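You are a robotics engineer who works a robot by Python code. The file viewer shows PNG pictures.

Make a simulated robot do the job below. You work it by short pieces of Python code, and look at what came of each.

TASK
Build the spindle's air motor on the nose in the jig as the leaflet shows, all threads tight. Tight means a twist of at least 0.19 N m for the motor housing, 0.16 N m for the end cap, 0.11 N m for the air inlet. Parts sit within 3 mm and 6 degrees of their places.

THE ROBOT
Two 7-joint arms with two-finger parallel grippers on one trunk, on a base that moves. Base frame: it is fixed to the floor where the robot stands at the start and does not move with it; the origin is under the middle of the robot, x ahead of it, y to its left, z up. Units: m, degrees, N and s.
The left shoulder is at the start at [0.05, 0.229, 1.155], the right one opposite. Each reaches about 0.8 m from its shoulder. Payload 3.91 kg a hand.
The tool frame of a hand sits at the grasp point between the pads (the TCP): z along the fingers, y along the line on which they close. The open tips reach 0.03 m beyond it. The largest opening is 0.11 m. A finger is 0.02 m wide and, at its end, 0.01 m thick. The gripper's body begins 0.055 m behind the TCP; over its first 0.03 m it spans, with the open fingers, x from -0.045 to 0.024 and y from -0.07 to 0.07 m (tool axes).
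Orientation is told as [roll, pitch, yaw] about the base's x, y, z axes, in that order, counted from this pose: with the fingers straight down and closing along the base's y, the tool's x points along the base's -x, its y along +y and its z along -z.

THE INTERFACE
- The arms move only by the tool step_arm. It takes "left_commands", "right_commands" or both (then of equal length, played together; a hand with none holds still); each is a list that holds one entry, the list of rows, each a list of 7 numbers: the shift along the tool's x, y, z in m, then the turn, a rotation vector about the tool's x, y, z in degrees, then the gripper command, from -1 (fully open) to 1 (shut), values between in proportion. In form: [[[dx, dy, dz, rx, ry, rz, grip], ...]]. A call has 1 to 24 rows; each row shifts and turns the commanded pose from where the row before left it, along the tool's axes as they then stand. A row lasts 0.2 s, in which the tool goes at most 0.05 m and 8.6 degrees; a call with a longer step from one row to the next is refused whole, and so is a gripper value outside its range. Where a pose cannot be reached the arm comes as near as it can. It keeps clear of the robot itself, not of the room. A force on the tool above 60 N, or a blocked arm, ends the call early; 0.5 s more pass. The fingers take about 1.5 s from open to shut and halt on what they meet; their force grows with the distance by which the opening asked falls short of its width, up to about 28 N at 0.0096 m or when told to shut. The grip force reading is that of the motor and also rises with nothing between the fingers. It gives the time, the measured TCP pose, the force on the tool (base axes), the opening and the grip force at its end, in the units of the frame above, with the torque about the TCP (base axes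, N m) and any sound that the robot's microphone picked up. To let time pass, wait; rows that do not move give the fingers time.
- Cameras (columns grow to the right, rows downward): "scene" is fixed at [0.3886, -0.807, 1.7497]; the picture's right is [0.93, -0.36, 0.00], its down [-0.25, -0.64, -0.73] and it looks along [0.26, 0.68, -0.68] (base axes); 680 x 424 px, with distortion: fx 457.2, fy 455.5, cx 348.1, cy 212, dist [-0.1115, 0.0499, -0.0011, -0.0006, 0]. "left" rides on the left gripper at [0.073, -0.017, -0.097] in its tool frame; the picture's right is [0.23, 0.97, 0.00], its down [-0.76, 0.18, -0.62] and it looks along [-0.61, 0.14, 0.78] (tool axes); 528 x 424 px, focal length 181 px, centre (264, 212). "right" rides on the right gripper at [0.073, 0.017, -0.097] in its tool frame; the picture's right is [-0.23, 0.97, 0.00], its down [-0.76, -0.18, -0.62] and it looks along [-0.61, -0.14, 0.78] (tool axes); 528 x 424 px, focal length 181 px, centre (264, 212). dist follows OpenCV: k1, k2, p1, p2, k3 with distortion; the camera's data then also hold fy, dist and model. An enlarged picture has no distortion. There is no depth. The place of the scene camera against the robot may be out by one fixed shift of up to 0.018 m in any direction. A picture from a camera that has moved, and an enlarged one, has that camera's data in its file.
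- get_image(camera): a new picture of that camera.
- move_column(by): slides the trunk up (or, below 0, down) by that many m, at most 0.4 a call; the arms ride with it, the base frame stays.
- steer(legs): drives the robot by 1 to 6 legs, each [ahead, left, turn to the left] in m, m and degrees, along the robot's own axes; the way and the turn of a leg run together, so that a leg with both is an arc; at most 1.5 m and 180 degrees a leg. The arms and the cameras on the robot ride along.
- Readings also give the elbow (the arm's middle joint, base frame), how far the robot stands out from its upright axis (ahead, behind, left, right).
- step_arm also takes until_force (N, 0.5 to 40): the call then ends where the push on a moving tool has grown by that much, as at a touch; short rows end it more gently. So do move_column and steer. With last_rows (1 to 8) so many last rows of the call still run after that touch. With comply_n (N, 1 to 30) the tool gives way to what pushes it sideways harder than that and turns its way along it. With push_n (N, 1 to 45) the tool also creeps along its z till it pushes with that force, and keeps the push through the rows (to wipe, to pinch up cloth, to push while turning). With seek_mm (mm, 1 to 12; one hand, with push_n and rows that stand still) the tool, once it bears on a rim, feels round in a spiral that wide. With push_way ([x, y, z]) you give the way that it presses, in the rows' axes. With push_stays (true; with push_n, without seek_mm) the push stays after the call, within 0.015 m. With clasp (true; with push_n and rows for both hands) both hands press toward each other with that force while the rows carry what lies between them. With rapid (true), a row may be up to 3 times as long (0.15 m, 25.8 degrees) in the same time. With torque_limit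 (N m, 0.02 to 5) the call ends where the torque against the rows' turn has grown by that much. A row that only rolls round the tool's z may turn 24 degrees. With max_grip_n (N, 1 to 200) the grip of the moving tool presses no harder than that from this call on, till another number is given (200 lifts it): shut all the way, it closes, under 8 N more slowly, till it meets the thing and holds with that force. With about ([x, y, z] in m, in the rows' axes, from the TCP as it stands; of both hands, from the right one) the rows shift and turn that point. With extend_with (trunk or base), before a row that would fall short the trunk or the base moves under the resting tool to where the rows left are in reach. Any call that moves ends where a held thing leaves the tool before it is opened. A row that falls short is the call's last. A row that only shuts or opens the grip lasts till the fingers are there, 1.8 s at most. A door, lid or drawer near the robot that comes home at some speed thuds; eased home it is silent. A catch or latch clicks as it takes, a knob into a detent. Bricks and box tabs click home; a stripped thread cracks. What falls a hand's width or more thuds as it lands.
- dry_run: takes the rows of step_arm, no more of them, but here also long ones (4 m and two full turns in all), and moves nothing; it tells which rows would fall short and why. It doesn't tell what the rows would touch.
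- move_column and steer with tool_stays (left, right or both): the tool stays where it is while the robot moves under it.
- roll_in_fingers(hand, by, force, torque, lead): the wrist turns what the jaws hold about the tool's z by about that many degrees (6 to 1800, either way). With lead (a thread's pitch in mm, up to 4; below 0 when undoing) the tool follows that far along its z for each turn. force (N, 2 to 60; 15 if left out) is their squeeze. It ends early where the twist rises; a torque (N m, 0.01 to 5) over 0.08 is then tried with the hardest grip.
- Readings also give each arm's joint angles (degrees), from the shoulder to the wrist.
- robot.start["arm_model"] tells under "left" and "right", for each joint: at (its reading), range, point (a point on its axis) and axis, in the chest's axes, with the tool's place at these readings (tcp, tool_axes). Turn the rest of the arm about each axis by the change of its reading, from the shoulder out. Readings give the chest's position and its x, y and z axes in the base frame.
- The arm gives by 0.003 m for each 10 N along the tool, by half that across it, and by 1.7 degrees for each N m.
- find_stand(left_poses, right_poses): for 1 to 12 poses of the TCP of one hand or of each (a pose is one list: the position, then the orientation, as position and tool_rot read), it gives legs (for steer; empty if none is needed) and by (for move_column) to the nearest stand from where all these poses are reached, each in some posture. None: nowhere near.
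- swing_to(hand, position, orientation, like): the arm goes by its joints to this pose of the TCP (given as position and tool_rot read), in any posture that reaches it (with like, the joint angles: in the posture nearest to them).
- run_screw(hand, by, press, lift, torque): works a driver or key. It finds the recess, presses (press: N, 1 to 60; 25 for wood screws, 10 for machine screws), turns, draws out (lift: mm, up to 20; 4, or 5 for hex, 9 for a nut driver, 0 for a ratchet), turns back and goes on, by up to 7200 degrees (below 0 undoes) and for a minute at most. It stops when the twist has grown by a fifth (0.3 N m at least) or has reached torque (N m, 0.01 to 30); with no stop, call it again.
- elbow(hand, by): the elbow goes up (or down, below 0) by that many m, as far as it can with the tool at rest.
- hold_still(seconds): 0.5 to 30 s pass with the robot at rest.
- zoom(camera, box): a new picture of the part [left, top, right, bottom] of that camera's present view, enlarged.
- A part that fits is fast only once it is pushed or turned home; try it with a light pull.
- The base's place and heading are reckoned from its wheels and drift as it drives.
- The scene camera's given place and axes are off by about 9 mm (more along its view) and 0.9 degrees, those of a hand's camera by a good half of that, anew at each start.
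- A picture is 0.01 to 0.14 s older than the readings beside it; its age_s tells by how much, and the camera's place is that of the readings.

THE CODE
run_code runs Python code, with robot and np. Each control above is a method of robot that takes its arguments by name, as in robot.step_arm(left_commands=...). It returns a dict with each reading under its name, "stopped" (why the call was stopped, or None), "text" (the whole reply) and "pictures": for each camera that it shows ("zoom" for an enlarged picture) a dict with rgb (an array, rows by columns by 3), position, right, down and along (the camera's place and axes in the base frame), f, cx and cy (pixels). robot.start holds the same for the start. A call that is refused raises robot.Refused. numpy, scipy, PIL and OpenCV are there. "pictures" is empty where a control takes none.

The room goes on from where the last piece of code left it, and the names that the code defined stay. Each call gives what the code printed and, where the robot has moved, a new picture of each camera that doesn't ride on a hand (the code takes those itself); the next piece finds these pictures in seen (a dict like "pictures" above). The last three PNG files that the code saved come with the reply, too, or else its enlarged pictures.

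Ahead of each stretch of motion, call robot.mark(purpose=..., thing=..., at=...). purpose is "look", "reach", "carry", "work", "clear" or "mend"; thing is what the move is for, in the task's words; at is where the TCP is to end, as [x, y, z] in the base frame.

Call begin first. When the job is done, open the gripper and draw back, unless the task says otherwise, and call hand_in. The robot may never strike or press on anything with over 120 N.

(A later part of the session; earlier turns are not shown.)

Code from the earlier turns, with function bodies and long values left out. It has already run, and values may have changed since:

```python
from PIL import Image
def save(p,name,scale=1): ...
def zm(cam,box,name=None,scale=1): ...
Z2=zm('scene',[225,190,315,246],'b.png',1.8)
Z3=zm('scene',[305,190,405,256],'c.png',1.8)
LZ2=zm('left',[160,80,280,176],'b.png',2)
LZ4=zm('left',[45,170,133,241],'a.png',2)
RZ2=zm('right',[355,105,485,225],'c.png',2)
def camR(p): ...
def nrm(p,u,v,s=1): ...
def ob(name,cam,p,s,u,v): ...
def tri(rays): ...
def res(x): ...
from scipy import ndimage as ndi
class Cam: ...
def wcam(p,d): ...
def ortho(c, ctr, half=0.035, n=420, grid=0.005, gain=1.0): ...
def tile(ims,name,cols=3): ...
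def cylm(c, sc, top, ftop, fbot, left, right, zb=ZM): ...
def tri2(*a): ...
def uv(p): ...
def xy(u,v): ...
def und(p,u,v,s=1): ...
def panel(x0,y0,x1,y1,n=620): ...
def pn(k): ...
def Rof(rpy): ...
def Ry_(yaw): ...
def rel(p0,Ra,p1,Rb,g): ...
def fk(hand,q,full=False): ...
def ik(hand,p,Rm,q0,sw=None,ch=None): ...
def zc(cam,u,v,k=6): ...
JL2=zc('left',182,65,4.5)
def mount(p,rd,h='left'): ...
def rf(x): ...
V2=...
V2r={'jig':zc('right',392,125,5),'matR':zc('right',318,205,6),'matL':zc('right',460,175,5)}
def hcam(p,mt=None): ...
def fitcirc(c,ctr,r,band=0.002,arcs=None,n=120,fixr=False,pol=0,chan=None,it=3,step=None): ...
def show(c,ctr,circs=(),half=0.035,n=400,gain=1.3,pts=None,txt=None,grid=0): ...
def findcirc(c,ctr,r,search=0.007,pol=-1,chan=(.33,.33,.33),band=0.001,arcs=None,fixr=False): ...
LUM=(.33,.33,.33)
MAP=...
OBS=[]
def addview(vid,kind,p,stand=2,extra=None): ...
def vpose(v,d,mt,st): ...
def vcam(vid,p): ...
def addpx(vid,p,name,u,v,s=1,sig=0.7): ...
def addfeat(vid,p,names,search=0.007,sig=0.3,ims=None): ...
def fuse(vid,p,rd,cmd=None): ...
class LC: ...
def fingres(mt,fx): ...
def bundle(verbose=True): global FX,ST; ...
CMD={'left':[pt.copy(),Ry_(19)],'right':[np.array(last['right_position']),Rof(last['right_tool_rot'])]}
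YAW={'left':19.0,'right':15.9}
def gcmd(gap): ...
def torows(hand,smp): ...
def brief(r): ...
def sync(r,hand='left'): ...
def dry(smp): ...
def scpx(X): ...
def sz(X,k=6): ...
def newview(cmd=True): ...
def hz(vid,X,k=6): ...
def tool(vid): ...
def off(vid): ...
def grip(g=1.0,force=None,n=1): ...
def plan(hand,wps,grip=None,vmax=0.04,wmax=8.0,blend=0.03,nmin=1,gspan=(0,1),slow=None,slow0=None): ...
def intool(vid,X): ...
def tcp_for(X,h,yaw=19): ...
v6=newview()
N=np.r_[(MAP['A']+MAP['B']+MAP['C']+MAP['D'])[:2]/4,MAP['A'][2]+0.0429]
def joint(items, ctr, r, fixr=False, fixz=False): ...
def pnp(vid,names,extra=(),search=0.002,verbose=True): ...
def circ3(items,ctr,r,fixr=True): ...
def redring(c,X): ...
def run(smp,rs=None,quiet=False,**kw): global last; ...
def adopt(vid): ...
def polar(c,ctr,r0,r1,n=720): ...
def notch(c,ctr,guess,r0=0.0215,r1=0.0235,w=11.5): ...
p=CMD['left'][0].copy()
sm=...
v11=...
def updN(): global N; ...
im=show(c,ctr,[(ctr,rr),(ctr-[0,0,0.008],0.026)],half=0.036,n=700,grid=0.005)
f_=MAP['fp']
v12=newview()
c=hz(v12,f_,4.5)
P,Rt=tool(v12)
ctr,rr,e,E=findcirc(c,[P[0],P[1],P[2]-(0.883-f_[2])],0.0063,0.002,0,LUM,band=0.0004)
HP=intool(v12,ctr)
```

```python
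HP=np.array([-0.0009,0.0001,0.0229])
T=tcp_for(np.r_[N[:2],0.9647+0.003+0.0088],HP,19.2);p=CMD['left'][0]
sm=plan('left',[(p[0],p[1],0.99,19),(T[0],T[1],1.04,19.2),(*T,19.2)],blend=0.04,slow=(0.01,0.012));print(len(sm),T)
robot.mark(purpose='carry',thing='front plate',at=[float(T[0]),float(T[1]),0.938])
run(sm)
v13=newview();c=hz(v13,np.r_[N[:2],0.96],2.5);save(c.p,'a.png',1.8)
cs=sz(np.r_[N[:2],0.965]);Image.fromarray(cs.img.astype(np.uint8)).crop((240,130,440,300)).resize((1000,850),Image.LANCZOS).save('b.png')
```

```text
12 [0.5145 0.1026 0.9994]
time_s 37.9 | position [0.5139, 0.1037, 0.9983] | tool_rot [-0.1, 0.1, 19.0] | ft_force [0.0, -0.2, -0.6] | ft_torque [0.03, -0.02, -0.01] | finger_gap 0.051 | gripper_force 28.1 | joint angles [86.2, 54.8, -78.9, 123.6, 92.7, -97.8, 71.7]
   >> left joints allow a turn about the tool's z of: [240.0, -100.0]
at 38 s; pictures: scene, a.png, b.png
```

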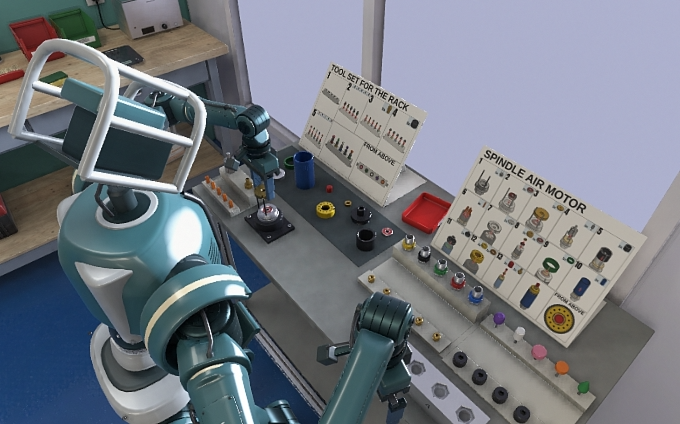

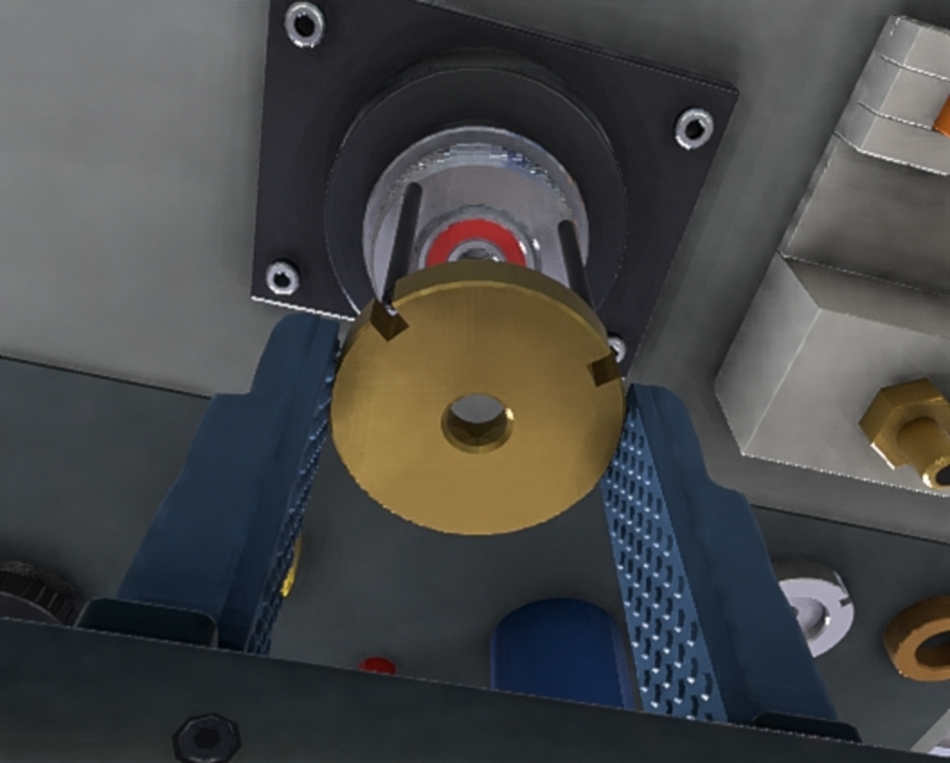

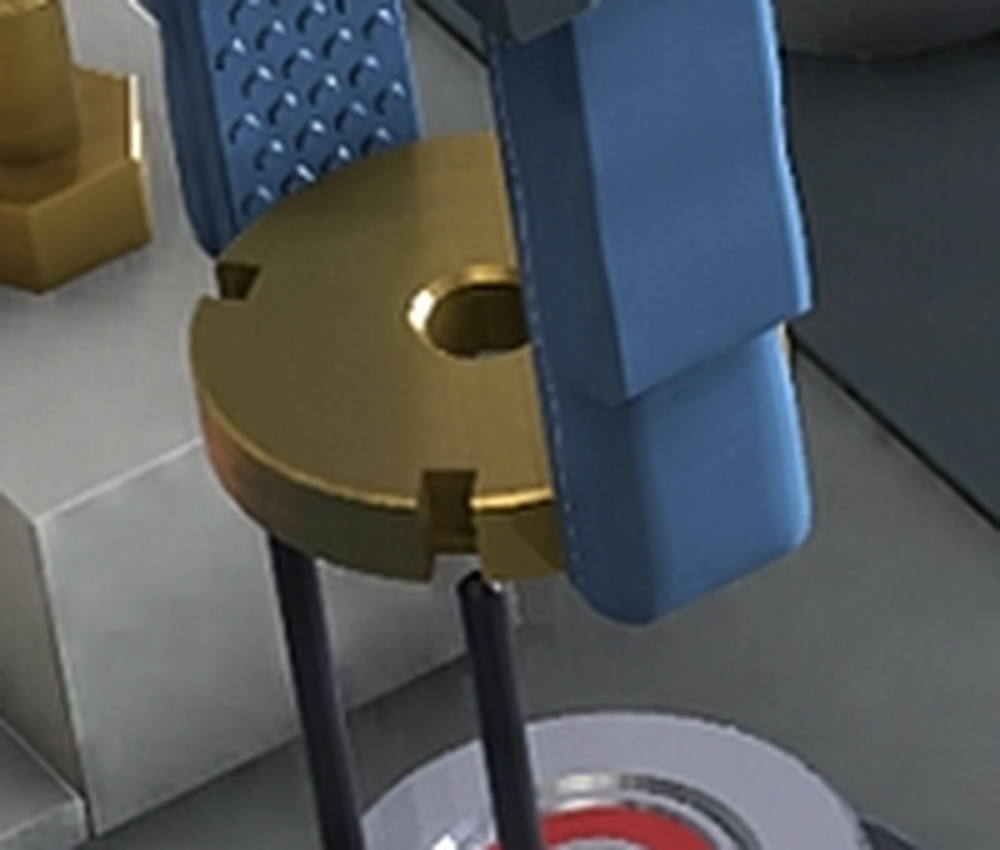

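```python
pnp(v13,'ABC');P,Rt=tool(v13);print('tool',P,off(v13))
c=hz(v13,P+Rt@HP,4.5)
ctr,rr,e,E1=findcirc(c,P+Rt@HP,0.0063,0.002,0,LUM,band=0.0004);print('hand',ctr,rr,intool(v13,ctr))
c2,r2,e,E2=findcirc(cs,ctr,0.0063,0.002,0,LUM,band=0.0005,arcs=[(40,270)],fixr=True);print('scene',c2)
X,rr=joint([(c,E1),(cs,E2)],ctr,0.0063);print('joint',X,rr,intool(v13,X),X-N)
pins=[np.r_[MAP[k][:2],X[2]] for k in('p1t','p2t')]
tile([show(c,X,[(X,rr),(X,0.0255)]+[(q,0.0018) for q in pins],half=0.034,n=640),show(cs,X,[(X,rr),(X,0.0255)]+[(q,0.0018) for q in pins],half=0.034,n=640,pts=[MAP['p2t'],MAP['A'],MAP['B']])],'a.png')
print(cs.proj(MAP['p2t']),(483/5+240,580/5+130))
```

```text
L13 d [-0.03 -0.04  0.33  0.14 -0.25 -0.85] res [-0.3  0.4  0.  -0.9  0.2  0.6]
tool [0.5143 0.1029 0.9988] [-0.0003  0.0003 -0.0006]
hand [0.5148 0.1031 0.9759] 0.006425060811013741 [-0.0006  0.      0.0229]
scene [0.5143 0.1043 0.9759]
joint [0.5141 0.1027 0.9772] 0.006346749680074739 [ 0.0002 -0.0002  0.0216] [-0.0012 -0.0003  0.0709]
[335.1317 247.5879] (336.6, 246.0)
at 38 s; pictures: a.png
```

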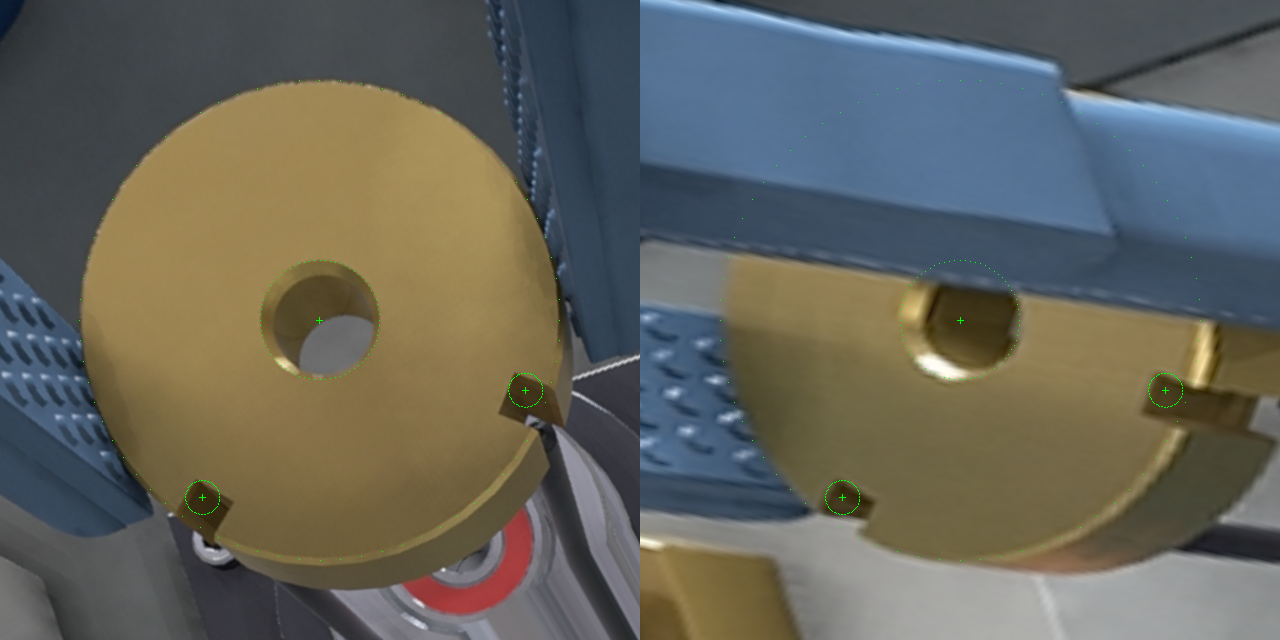

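```python
def lateral(c,xy_,zs,r,band=0.0012,pol=0,sides=(-1,1),chan=LUM):
    # offset of a vertical cylinder across the line of sight, from its two outlines
    d=np.asarray(xy_)[:2]-c.t[:2];D=np.linalg.norm(d);d/=D;n=np.array([-d[1],d[0],0.]);out=[]
    o=np.arange(-band,band,0.00002)
    for s_ in sides:
        X=np.array([[*xy_[:2],z] for z in zs])[:,None,:]+n*(s_*(r+o))[None,:,None]
        I=c.samp(c.proj(X)).mean(0);px=np.linalg.norm(np.r_[xy_[:2],np.mean(zs)]-c.t)/c.f
        G=ndi.gaussian_filter1d(I,px*0.5/0.00002,axis=0,order=1,mode='nearest')
        g=np.linalg.norm(G,axis=1) if not pol else pol*(G@np.array(chan));out.append(s_*(r+o[g.argmax()]))
    return n[:2],np.mean(out) if len(out)==2 else out[0]-sides[0]*r,(out[-1]-out[0])/2
def meet(xy_,ls):
    A=np.array([l[0] for l in ls]);b=np.array([l[1] for l in ls]);return np.asarray(xy_)[:2]+np.linalg.lstsq(A,b,rcond=None)[0]
cj=hz(v13,np.r_[N[:2],0.93],5)
for k,zs,zh in (('p1t',np.linspace(0.915,0.945,30),np.linspace(0.912,0.94,30)),('p2t',np.linspace(0.945,0.96,30),np.linspace(0.912,0.945,30))):
    a=lateral(cs,MAP[k],zs,0.0018,pol=1);b=lateral(cj,MAP[k],zh,0.0018,pol=1);a0=lateral(vcam('S',Z2),MAP[k],zs,0.0018,pol=1);b0=lateral(vcam(v6,hz(v6,N,3).p) if False else vcam('L2',JL2),MAP[k],zh,0.0018,pol=1)
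    q=meet(MAP[k],[a,b]);print(k,'scene now',a,'\n scene before',a0,'\n hand',b,'\n L2',b0,'\n',q,MAP[k])
ims=[];n0=len(OBS);addfeat('S',cs.p,'ABC',0.002,ims=ims)
for o in OBS[n0:]: print(o[0],(cs.at(*(o[2]*cs.f+[cs.cx,cs.cy]),MAP[o[0]][2])-MAP[o[0]])*1e3)
del OBS[n0:]
```

```text
p1t scene now (array([-0.9931,  0.1176]), np.float64(-0.00016000000000000042), np.float64(0.0017800000000000032)) 
 scene before (array([-0.9931,  0.1176]), np.float64(0.00022000000000000047), np.float64(0.0018600000000000031)) 
 hand (array([-0.7516,  0.6596]), np.float64(-5.000000000000013e-05), np.float64(0.0018900000000000034)) 
 L2 (array([0.8961, 0.4439]), np.float64(-0.0001600000000000003), np.float64(0.001820000000000003)) 
 [0.4955 0.1153] [0.4953 0.1152 0.9648]
p2t scene now (array([-0.991 ,  0.1342]), np.float64(-0.0003000000000000007), np.float64(0.001840000000000003)) 
 scene before (array([-0.991 ,  0.1342]), np.float64(9.000000000000024e-05), np.float64(0.0018500000000000033)) 
 hand (array([-0.3093,  0.951 ]), np.float64(0.0001200000000000002), np.float64(0.0019200000000000033)) 
 L2 (array([0.9115, 0.4113]), np.float64(0.0), np.float64(0.0015400000000000025)) 
 [0.507  0.0811] [0.5067 0.0808 0.9648]
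S B outside
A [0.2797 0.055  0.    ]
C [0.1947 0.1602 0.    ]
at 38 s; pictures: 152_zoom.png
```

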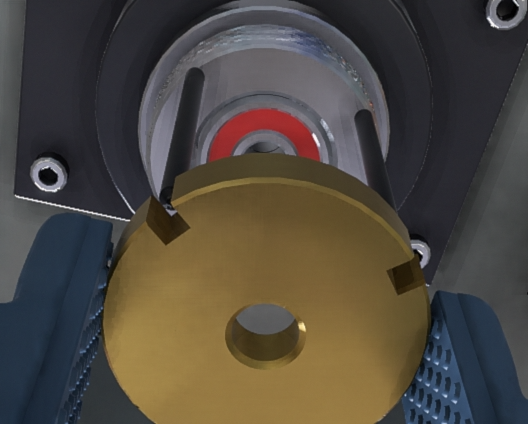

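```python
def sreg(cs,names='AC',verbose=True):
    e=[]
    for n in names:
        q=cs.proj(MAP[n])
        if not(12<q[0]<668 and 12<q[1]<412): continue
        ctr,rr,er,E=findcirc(cs,MAP[n],0.0023,0.0015,1,LUM,band=0.0007);e.append(cs.proj(ctr)-q)
    if e:
        d=np.median(e,0);cs.cx+=d[0];cs.cy+=d[1]
        if verbose: print('sreg',np.round(e,2).tolist())
    return cs
cs=sreg(sz(np.r_[N[:2],0.955]))
n1=X+0.0225*np.array([np.cos(np.radians(149)),np.sin(np.radians(149)),0]);n2=X+0.0225*np.array([np.cos(np.radians(249)),np.sin(np.radians(249)),0])
print(n1,n2)
tile([ortho(cc,q,0.006,480,0.001,1.5) for cc in (c,cs) for q in (n1,n2)],'a.png',2)
```

```text
sreg [[0.5, 0.2], [0.23, 0.16]]
[0.4949 0.1143 0.9772] [0.5061 0.0817 0.9772]
at 38 s; pictures: a.png
```

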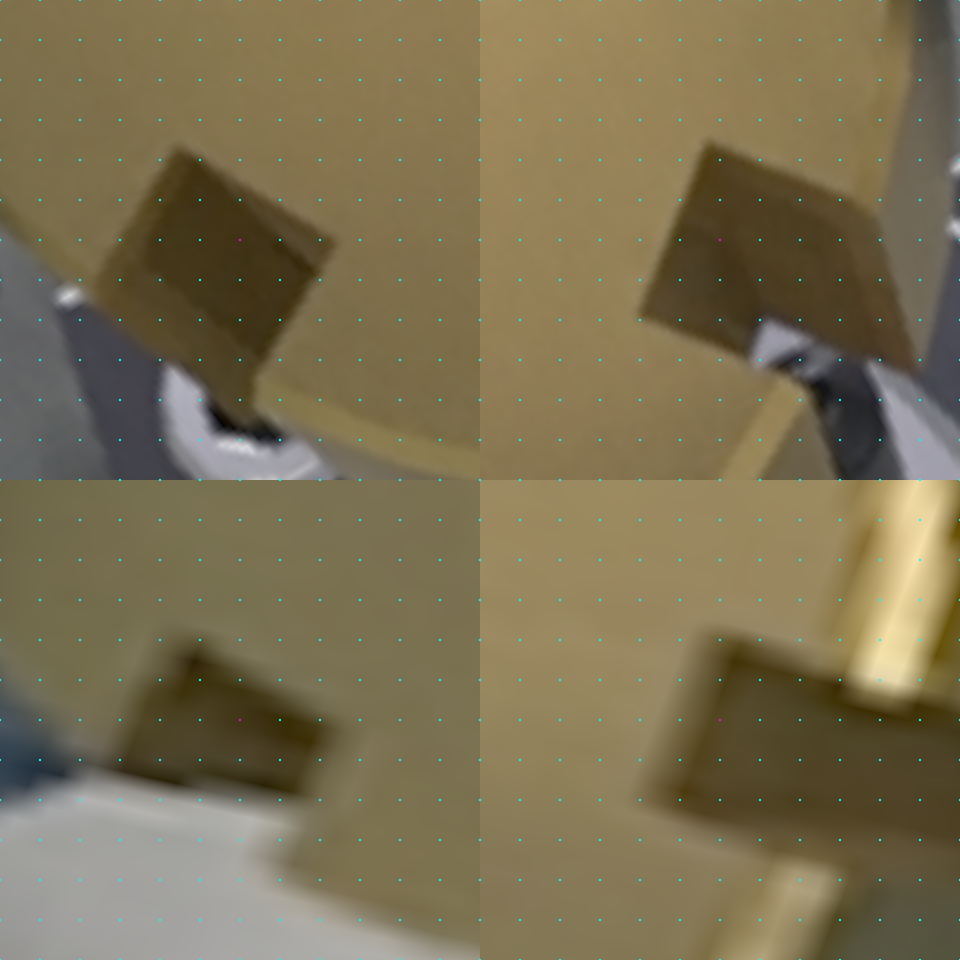

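```python
p=CMD['left'][0]+[0.00135,0.00015,0]
sm=[(p-[0,0,0.0005],19.3,1.0),(p-[0,0,0.001],19.3,1.0)]+[(p-[0,0,0.001+0.002*k],19.3,1.0) for k in range(1,5)]+[(p-[0,0,z],19.3,1.0) for z in np.linspace(0.014,0.059,10)]+[(p-[0,0,0.059+0.002*k],19.3,1.0) for k in range(1,4)]
r=run(sm,until_force=4)
v14=newview(False);pnp(v14,'AC');P=tool(v14)[0];print(P,'plate top',P[2]-0.0216,N[2]);c=hz(v14,np.r_[N[:2],P[2]-0.02],3.5);save(c.p,'a.png',1.5)
```

```text
time_s 42.2 | position [0.5165, 0.1037, 0.9382] | tool_rot [-0.1, 0.0, 19.0] | ft_force [0.2, -0.2, 0.6] | ft_torque [0.02, -0.04, -0.01] | finger_gap 0.051 | gripper_force 27.9 | joint angles [79.0, 55.0, -82.8, 123.4, 83.7, -91.9, 70.9]
   >> left joints allow a turn about the tool's z of: [240.0, -100.0]
   >> stopped in row 19 (left hand): the force on the tool changed by as much as was asked; the commanded pose now lies on the row's line, as far along as the tool got
L14 d [ 0.04 -0.23 -0.01 -0.33 -0.2   0.42] res [-0.1 -0.2  0.   0.2]
[0.516  0.1029 0.9383] plate top 0.9166575471679221 0.9063145896289945
at 42 s; pictures: scene, a.png
```

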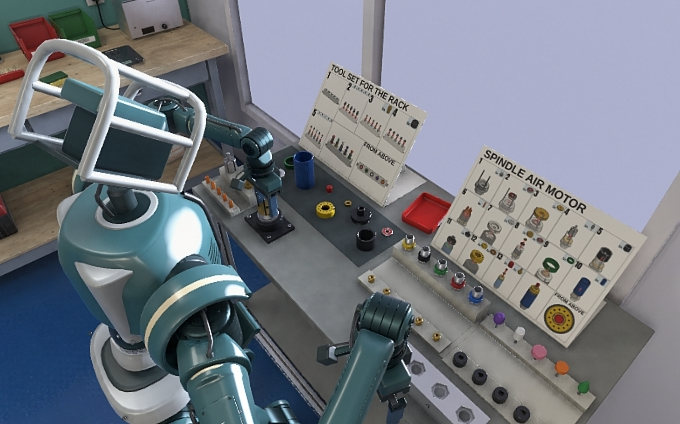

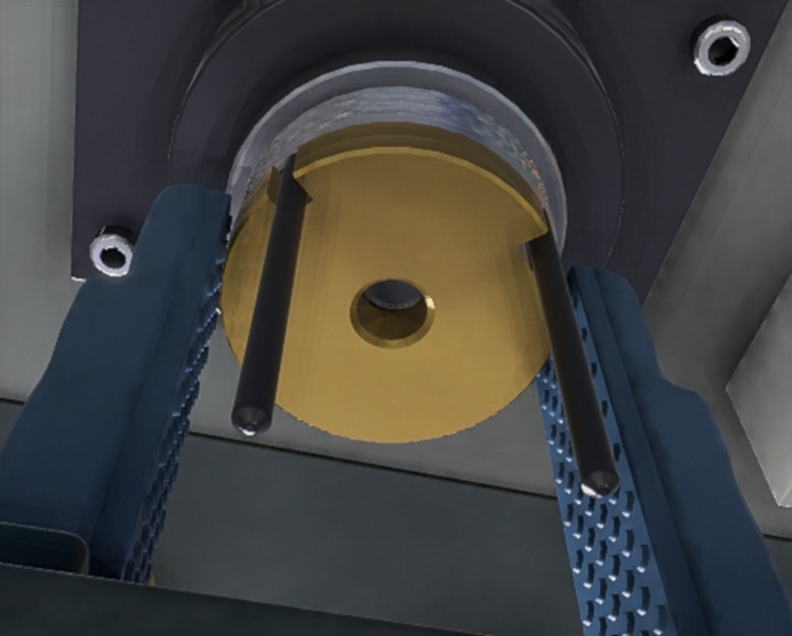

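```python
adopt(v14)
ro=MAP['rot'];print(ro,MAP['k1'],MAP['inl'])
cs=sz(ro-[0,0,0.025]);cL1=vcam('L1',LZ2);cL2=vcam('L2',V2['hold']);cR1=vcam('R1',RZ2)
zt=0.929
tile([show(cc,np.r_[ro[:2],zt],[(np.r_[ro[:2],zt],0.0175),(np.r_[ro[:2],zt],0.005),(np.r_[ro[:2],MAP['k1'][2]],0.0175)],half=0.03,n=400,grid=0.005) for cc in (cs,cL1,cR1)],'a.png',3)
p=CMD['left'][0].copy()
sm=plan('left',[(p[0],p[1],1.03,19),(ro[0],ro[1],1.03,19),(ro[0],ro[1],0.968,19)],blend=0.04,slow=(0.02,0.02))
dry(sm);dry(plan('left',[(p[0],p[1],1.03,19),(ro[0],ro[1],1.03,19),(ro[0],ro[1],0.94,19),(ro[0],ro[1],1.07,19),(p[0],p[1],1.07,19),(p[0],p[1],0.96,19)]))
```

```text
adopt [-0.46 -0.76  0.06] rot [-0.12  0.03 19.04]
[0.458  0.3369 0.9542] [0.4236 0.3619 0.89  ] [0.4912 0.2372 0.9213]
dry: every row is in reach
dry: every row is in reach
at 42 s; pictures: scene, a.png
```

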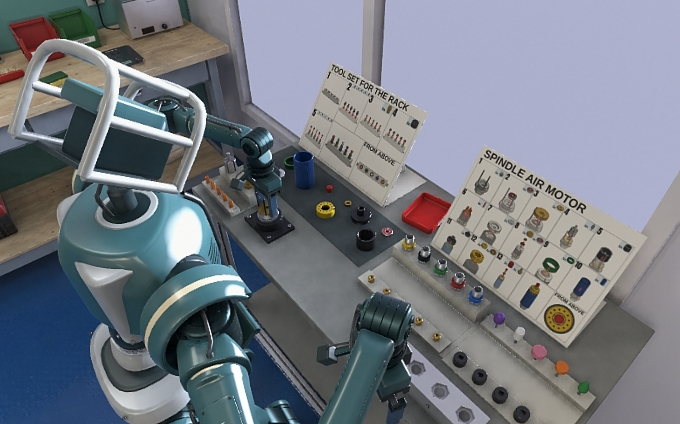

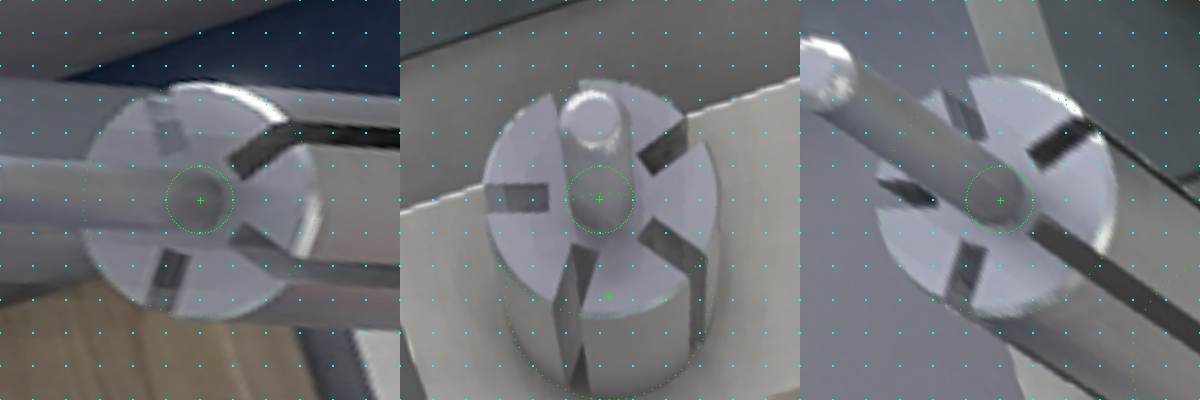

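```python
robot.mark(purpose='clear',thing='front plate',at=[float(p[0]),float(p[1]),1.03])
run([(p,YAW['left'],gcmd(0.058))]*2,quiet=True)
robot.mark(purpose='reach',thing='rotor',at=[float(ro[0]),float(ro[1]),0.94])
sm=plan('left',[(p[0],p[1],1.03,19),(ro[0],ro[1],1.03,19),(ro[0],ro[1],0.968,19)],grip=gcmd(0.045),gspan=(0.45,1),blend=0.04,slow=(0.02,0.02))
run(sm)
v15=newview();c=hz(v15,np.r_[ro[:2],0.93],5);save(c.p,'a.png',1.5)
cs=sreg(sz(N+[0,0,0.01]),'ABC')
ctr,rr,e,E=findcirc(cs,N+[0,0,0.0095],0.0063,0.002,0,LUM,band=0.0004);print('plate hole',ctr-N,rr)
Image.fromarray(cs.img.astype(np.uint8)).crop((270,130,420,280)).resize((600,600),Image.LANCZOS).save('b.png')
```

```text
time_s 45.8 | position [0.4573, 0.3371, 0.9693] | tool_rot [-0.3, -0.1, 18.8] | ft_force [-0.4, 0.0, 0.1] | ft_torque [0.0, 0.0, -0.03] | finger_gap 0.0449 | gripper_force 0.0 | joint angles [75.9, 85.3, -74.4, 107.5, 89.5, -91.6, 24.8]
   >> left joints allow a turn about the tool's z of: [190.0, -140.0]
sreg [[0.37, -0.13], [0.27, -0.39], [0.21, -0.2]]
plate hole [0.0012 0.     0.0095] 0.005868415902330515
at 46 s; pictures: scene, a.png, b.png
```

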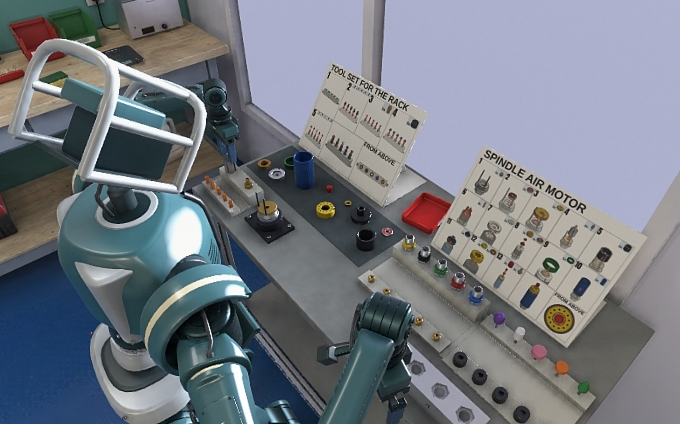

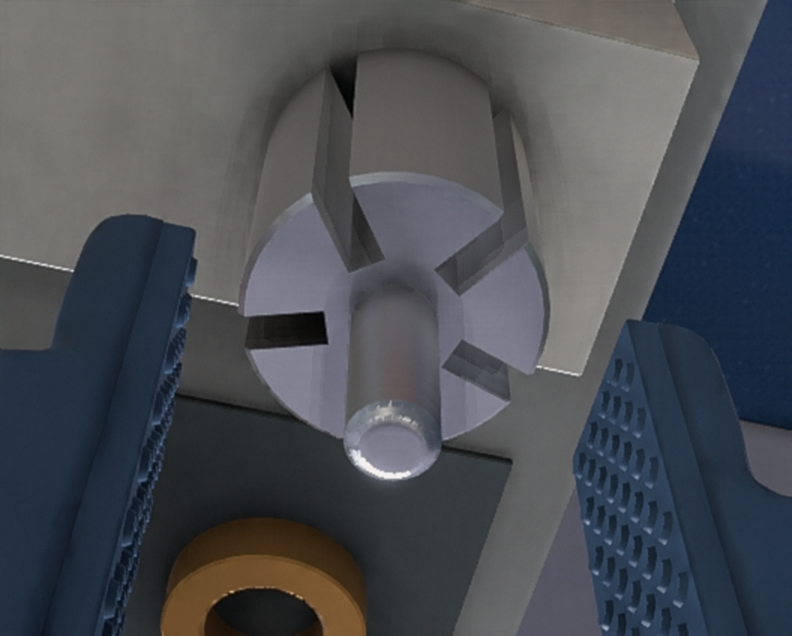

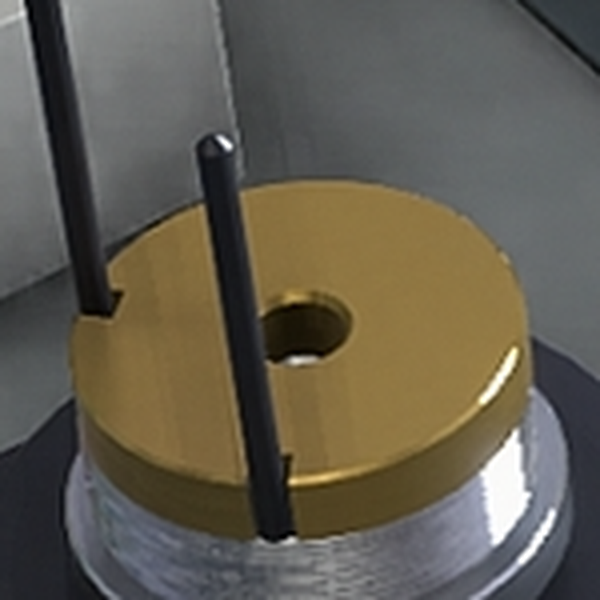

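```python
print('plate lateral',lateral(cs,N,np.linspace(0.909,0.914,10),0.026))
pnp(v15,[],extra=[(c.p,'k1',698.5,59.5,1.5,1.5),(c.p,'m1',511.5,461,1.5,2.5),(c.p,'rot',393,449,1.5,2)])
addfeat(v15,hz(v15,MAP['muf']).p,['muf'],0.002);addfeat(v15,hz(v15,MAP['inl']).p,[],0.002)
pnp(v15,[]);adopt(v15)
c=vcam(v15,c.p);cs=sz(ro-[0,0,0.025])
tile([show(c,np.r_[ro[:2],0.930],[(np.r_[ro[:2],0.93],0.0175),(np.r_[ro[:2],MAP['k1'][2]],0.018),(ro,0.0035)],half=0.025,n=700,grid=0.005),show(cs,np.r_[ro[:2],0.930],[(np.r_[ro[:2],0.93],0.0175),(np.r_[ro[:2],MAP['k1'][2]],0.018)],half=0.025,n=700,grid=0.005)],'a.png')
print(lateral(c,ro,np.linspace(0.935,0.95,10),0.005),lateral(cL1,ro,np.linspace(0.895,0.925,10),0.018),lateral(cR1,ro,np.linspace(0.935,0.95,10),0.005))
```

```text
plate lateral (array([-0.9901,  0.1401]), np.float64(-0.0007500000000000024), np.float64(0.025910000000000002))
L15 d [-0.45 -0.11 -0.57  0.04  0.07 -0.18] res [ 0.1  0.4 -0.3  0.5  0.1 -1.2]
L15 d [-0.64 -0.28 -0.06 -0.12 -0.74 -0.72] res [ 0.3  0.2  0.   0.1  0.7 -1.8 -0.3  0.3]
adopt [-1.11 -0.36  0.56] rot [-0.2  -0.08 18.84]
(array([-0.5201,  0.8541]), np.float64(-0.00020000000000000052), np.float64(0.005000000000000004)) (array([-0.0932,  0.9956]), np.float64(0.00018000000000000134), np.float64(0.01772)) (array([-0.8252,  0.5648]), np.float64(0.0), np.float64(0.004480000000000002))
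at 46 s; pictures: a.png
```

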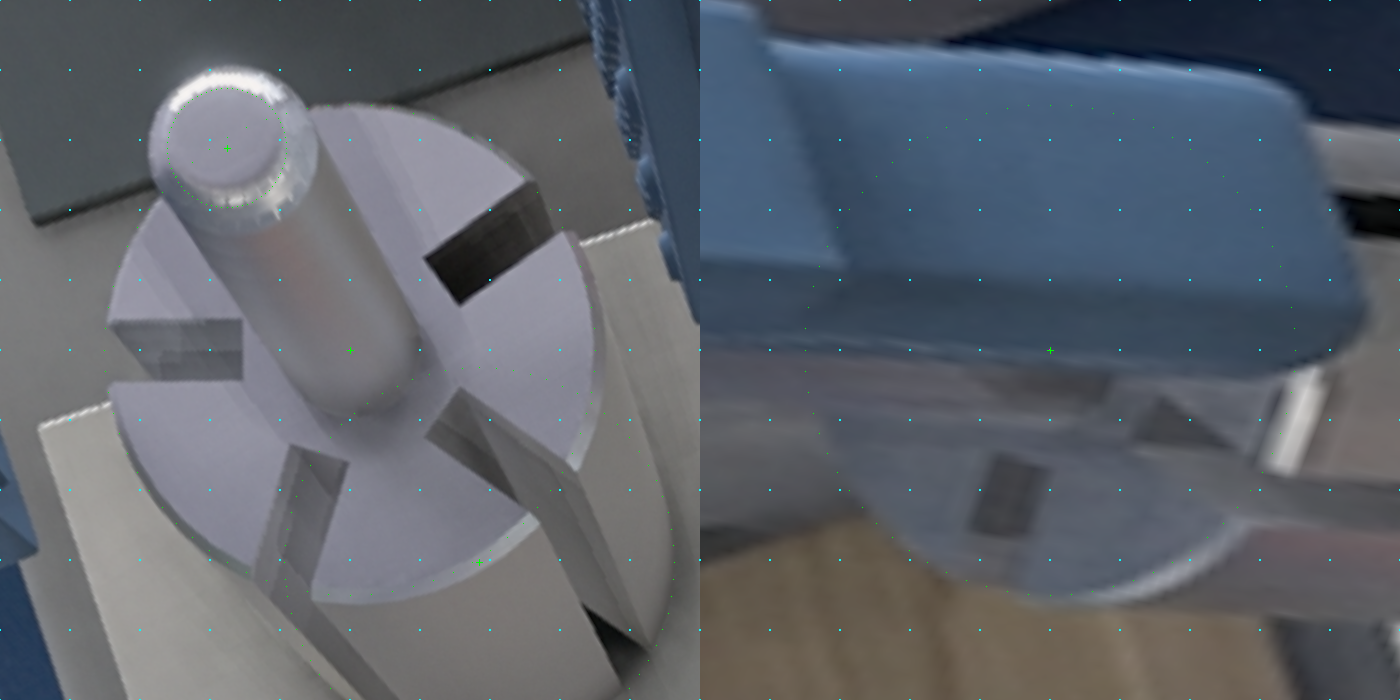

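```python
rc=np.array([ro[0],ro[1]-0.0002])
run(plan('left',[(*rc,0.96,19),(*rc,0.935,19)],vmax=0.02),quiet=True)
r=grip(1.0)
v16=newview();c=hz(v16,np.r_[rc,0.93],4);save(c.p,'a.png',1.3)
```

```text
time_s 47.5 | position [0.458, 0.3371, 0.9352] | tool_rot [-0.2, -0.1, 18.8] | ft_force [-1.3, 0.0, 0.3] | mean force [-0.04, -0.05, 0.09] | ft_torque [0.04, 0.01, -0.02] | finger_gap 0.0354 | gripper_force 28.4 | joint angles [72.1, 84.7, -76.5, 106.9, 87.3, -86.2, 24.8]
   >> left joints allow a turn about the tool's z of: [190.0, -140.0]
at 48 s; pictures: scene, a.png
```

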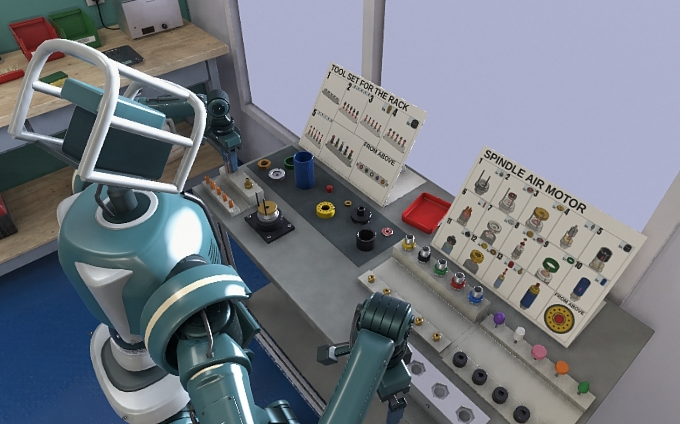

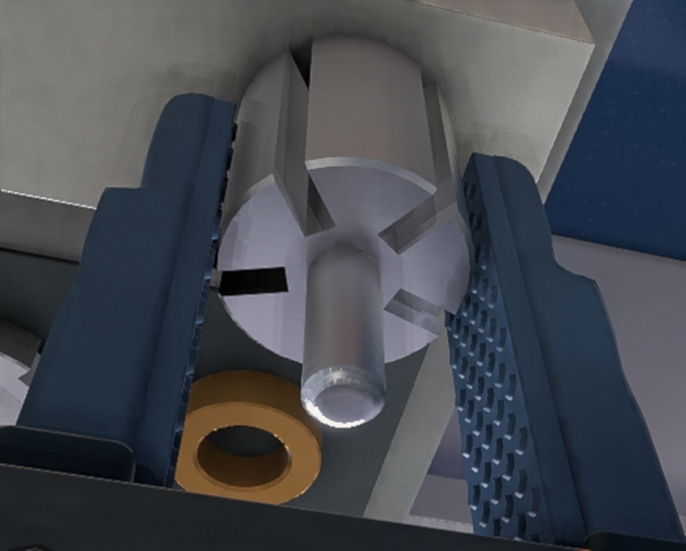

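```python
p=CMD['left'][0].copy();T=np.array([N[0]+0.0003,N[1],1.006])
sm=plan('left',[(p[0],p[1],1.07,19),(T[0],T[1],1.08,19.3),(*T,19.3)],blend=0.05,slow=(0.01,0.015),slow0=(0.03,0.018));print(len(sm))
robot.mark(purpose='carry',thing='rotor',at=[float(T[0]),float(T[1]),0.962])
run(sm)
v17=newview();pnp(v17,'ABC');P,Rt=tool(v17);print(P,off(v17));c=hz(v17,np.r_[N[:2],0.95],3);save(c.p,'a.png',1.6)
cs=sreg(sz(np.r_[N[:2],0.93]),'ABC');Image.fromarray(cs.img.astype(np.uint8)).crop((240,100,440,300)).resize((900,900),Image.LANCZOS).save('b.png')
```

```text
15
time_s 50.9 | position [0.5161, 0.1021, 1.005] | tool_rot [-0.1, 0.0, 19.3] | ft_force [0.0, 0.3, -3.8] | ft_torque [0.0, 0.0, 0.01] | finger_gap 0.0354 | gripper_force 28.1 | joint angles [86.4, 54.6, -78.9, 123.2, 92.5, -97.8, 71.8]
   >> left joints allow a turn about the tool's z of: [240.0, -100.0]
L17 d [ 1.03  0.5   0.15  0.5  -1.08  0.51] res [-0.2  0.1 -0.2 -0.2  0.4  0.3]
[0.5171 0.1033 1.0054] [ 0.0015  0.0003 -0.0006]
sreg [[0.37, -0.2], [0.37, -0.42], [0.21, -0.28]]
at 51 s; pictures: scene, a.png, b.png
```

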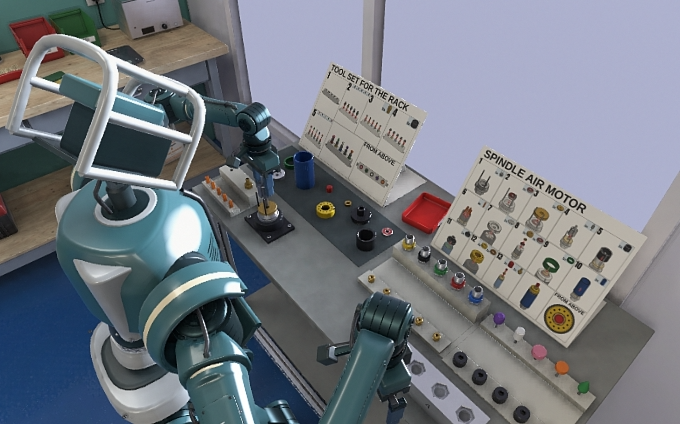

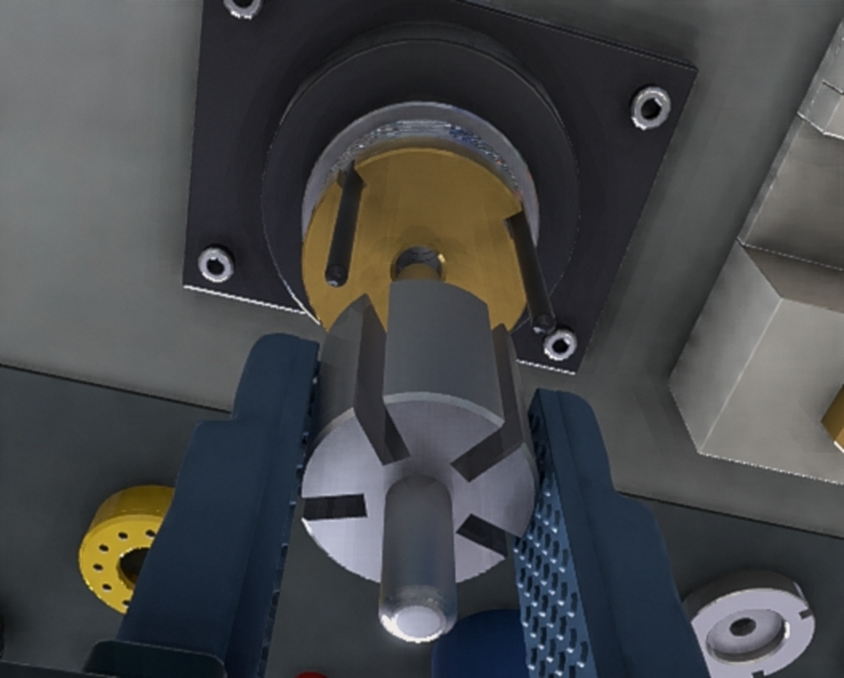

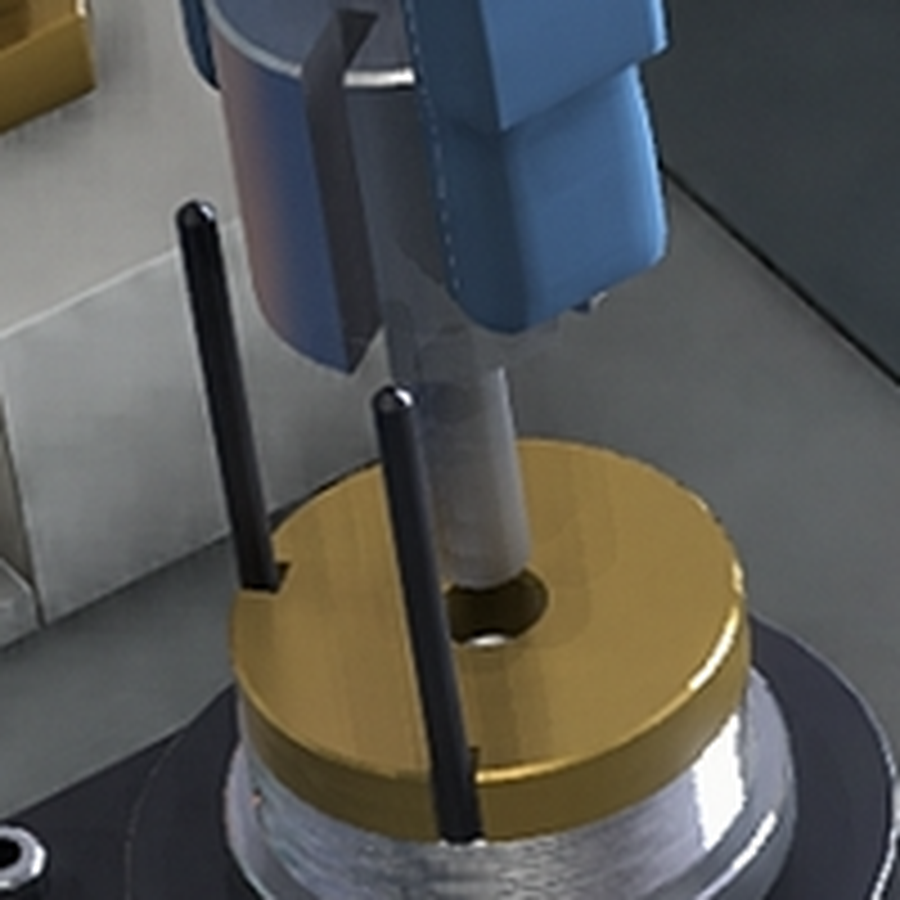

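```python
pnp(v17,'D',extra=[])
c=hz(v17,np.r_[N[:2],0.94],6);c2=hz(v17,np.r_[N[:2],1.0],5)
print('scene: shaft',lateral(cs,N,np.linspace(0.928,0.94,12),0.005,band=0.002,sides=(-1,)))
print('scene: body L',lateral(cs,N,np.linspace(0.965,0.985,12),0.018,band=0.002,sides=(1,)))
print('scene: plate',lateral(cs,N,np.linspace(0.909,0.914,10),0.026))
print('scene: nose collar',lateral(cs,N,np.linspace(0.889,0.892,10),0.029,band=0.002))
print('scene: jig boss',lateral(cs,N,np.linspace(0.868,0.88,10),0.04,band=0.002))
print('hand: upper shaft',lateral(c2,N,np.linspace(1.005,1.02,12),0.005,band=0.002))
print('hand: body',lateral(c,N,np.linspace(0.962,0.97,12),0.018,band=0.002))
print('hand: plate',lateral(c,N,np.linspace(0.9135,0.9155,4),0.026,band=0.0015))
ctr,rr,e,E=findcirc(c,N+[0,0,0.0098],0.0063,0.0015,0,LUM,band=0.0004,arcs=[(105,295)],fixr=True);print('hole',ctr-N)
tile([show(c,N+[0,0,0.0098],[(ctr,0.0063),(N+[0,0,0.0098],0.0255)],half=0.03,n=600),show(c2,np.r_[N[:2],1.0002],[(np.r_[N[:2],1.0002],0.0175),(np.r_[N[:2],1.0002],0.00785)],half=0.02,n=600,grid=0.005)],'a.png')
```

```text
L17 d [ 0.98  0.43  0.22  0.78 -1.2   0.51] res [-0.5 -0.1 -0.2 -0.2  0.5  0.1  0.3  0.5]
scene: shaft (array([-0.9901,  0.1401]), np.float64(-0.0011400000000000082), np.float64(0.0))
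scene: body L (array([-0.9901,  0.1401]), np.float64(-0.0010399999999999958), np.float64(0.0))
scene: plate (array([-0.9901,  0.1401]), np.float64(-0.0007000000000000027), np.float64(0.02586))
scene: nose collar (array([-0.9901,  0.1401]), np.float64(-0.0001299999999999999), np.float64(0.028890000000000006))
scene: jig boss (array([-0.9901,  0.1401]), np.float64(0.00034), np.float64(0.03998000000000001))
hand: upper shaft (array([-0.5415,  0.8407]), np.float64(-0.0006400000000000017), np.float64(0.004920000000000005))
hand: body (array([-0.5415,  0.8407]), np.float64(-0.0011900000000000036), np.float64(0.01743))
hand: plate (array([-0.5415,  0.8407]), np.float64(-0.00018000000000000134), np.float64(0.026580000000000006))
hole [ 0.0016 -0.0001  0.0098]
at 51 s; pictures: a.png
```

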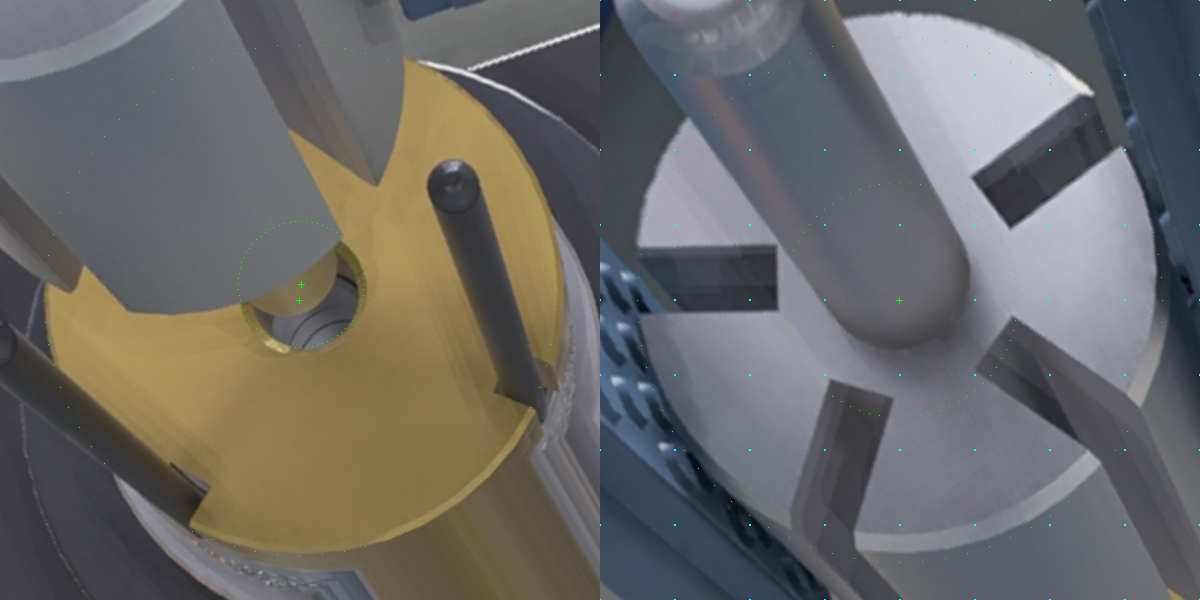

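```python
p=CMD['left'][0]+[-0.0008,0.00005,0]
zs=[0.002,0.005,0.008,0.010,0.012,0.015,0.018,0.020,0.023,0.027,0.032,0.037,0.041,0.043,0.045,0.047]
r=run([(p-[0,0,z],19.6,1.0) for z in zs],until_force=6)
v18=newview(False);pnp(v18,'AC');P=tool(v18)[0];print(P,'rotor bottom',P[2]-0.045);c=hz(v18,np.r_[N[:2],P[2]-0.02],3.2);save(c.p,'a.png',1.5)
cs=sreg(sz(np.r_[N[:2],0.93]),'ABC');Image.fromarray(cs.img.astype(np.uint8)).crop((240,100,440,300)).resize((700,700),Image.LANCZOS).save('b.png')
```

```text
time_s 54.8 | position [0.5163, 0.1037, 0.9613] | tool_rot [-0.1, 0.0, 19.3] | ft_force [0.3, 0.8, -2.3] | ft_torque [-0.01, 0.01, 0.01] | finger_gap 0.0354 | gripper_force 28.1 | joint angles [81.0, 55.1, -81.8, 123.7, 86.0, -93.4, 71.5]
   >> left joints allow a turn about the tool's z of: [240.0, -100.0]
   >> stopped in row 16 (left hand): the force on the tool changed by as much as was asked; the commanded pose now lies on the row's line, as far along as the tool got
L18 d [ 0.43 -0.3  -0.21 -0.25 -0.25 -0.42] res [-0.1  0.1  0.  -0.1]
[0.5159 0.1032 0.9608] rotor bottom 0.9157504046593209
sreg [[0.37, -0.2], [0.39, -0.43], [0.2, -0.27]]
at 55 s; pictures: scene, a.png, b.png
```

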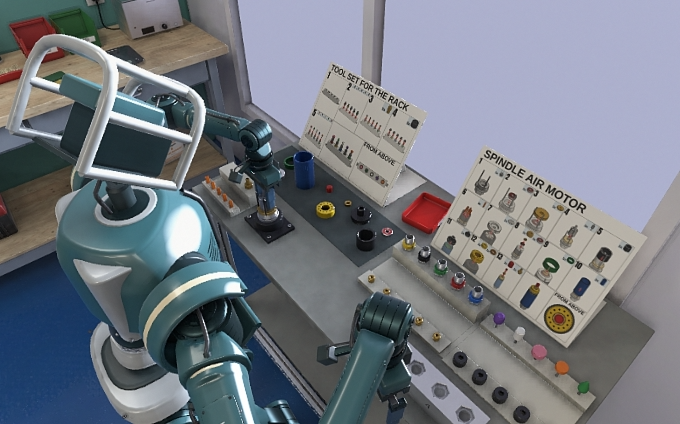

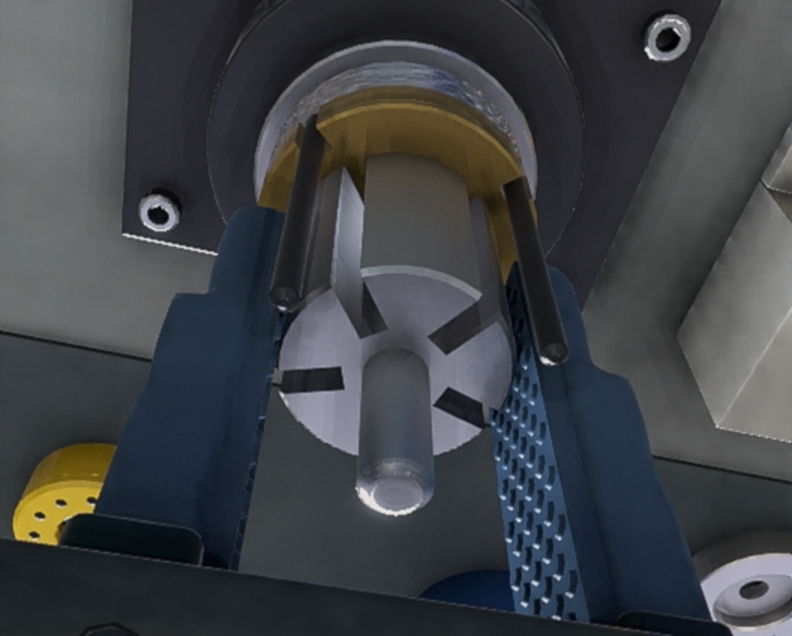

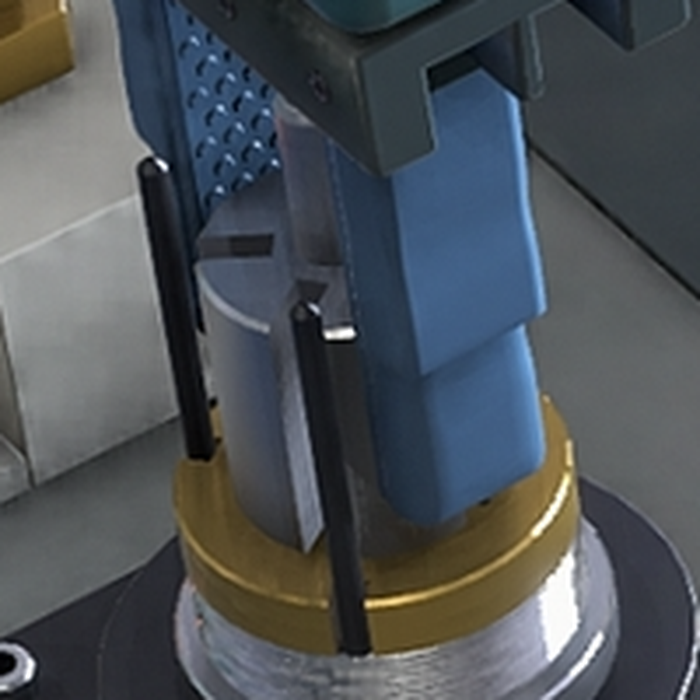

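```python
adopt(v18)
cy=np.array([0.7392,-0.0665,0.891]);cs=sz(cy);c2=vcam('L2',V2['matR']);c3=vcam('R2',V2r['matR']);c1=vcam('L1',LZ4)
ls=[lateral(cc,cy,np.linspace(0.86,0.885,15),0.026,band=0.004) for cc in (cs,c1,c2,c3)];print(ls);cy[:2]=meet(cy,ls);print(cy,uv(cy))
tile([show(cc,cy,[(cy,0.0255)],half=0.032,n=400,gain=2,grid=0.005) for cc in (cs,c2,c3)],'a.png')
c3s=vcam('S',Z3);print('block corner',uv(tri2((c3s,1055,643,1.8),(c1,107,738,2))),tri2((c3s,1055,643,1.8),(c1,107,738,2)))
cS=vcam('S',zm('scene',[380,215,460,265]));save(cS.p,'b.png')
p=CMD['left'][0].copy()
sm=plan('left',[(p[0],p[1],1.04,19),(cy[0],cy[1],1.0,-158),(cy[0],cy[1],0.932,-158)],blend=0.03,wmax=8.5);print(len(sm));dry(sm)
```

```text
adopt [-0.44 -0.46 -0.55] rot [-0.07 -0.08 19.34]
[(array([-0.906 ,  0.4232]), np.float64(-0.0010500000000000023), np.float64(0.023530000000000002)), (array([0.6941, 0.7199]), np.float64(-0.002110000000000006), np.float64(0.02523000000000001)), (array([0.6875, 0.7262]), np.float64(-0.0019700000000000047), np.float64(0.025350000000000004)), (array([-0.316 ,  0.9488]), np.float64(-0.00033000000000000043), np.float64(0.026030000000000008))]
[ 0.7385 -0.0681  0.891 ] [ 0.156  -0.2321]
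block corner [ 0.1789 -0.309 ] [ 0.7852 -0.1335  0.894 ]
25
dry: every row is in reach
at 55 s; pictures: scene, a.png, b.png
```

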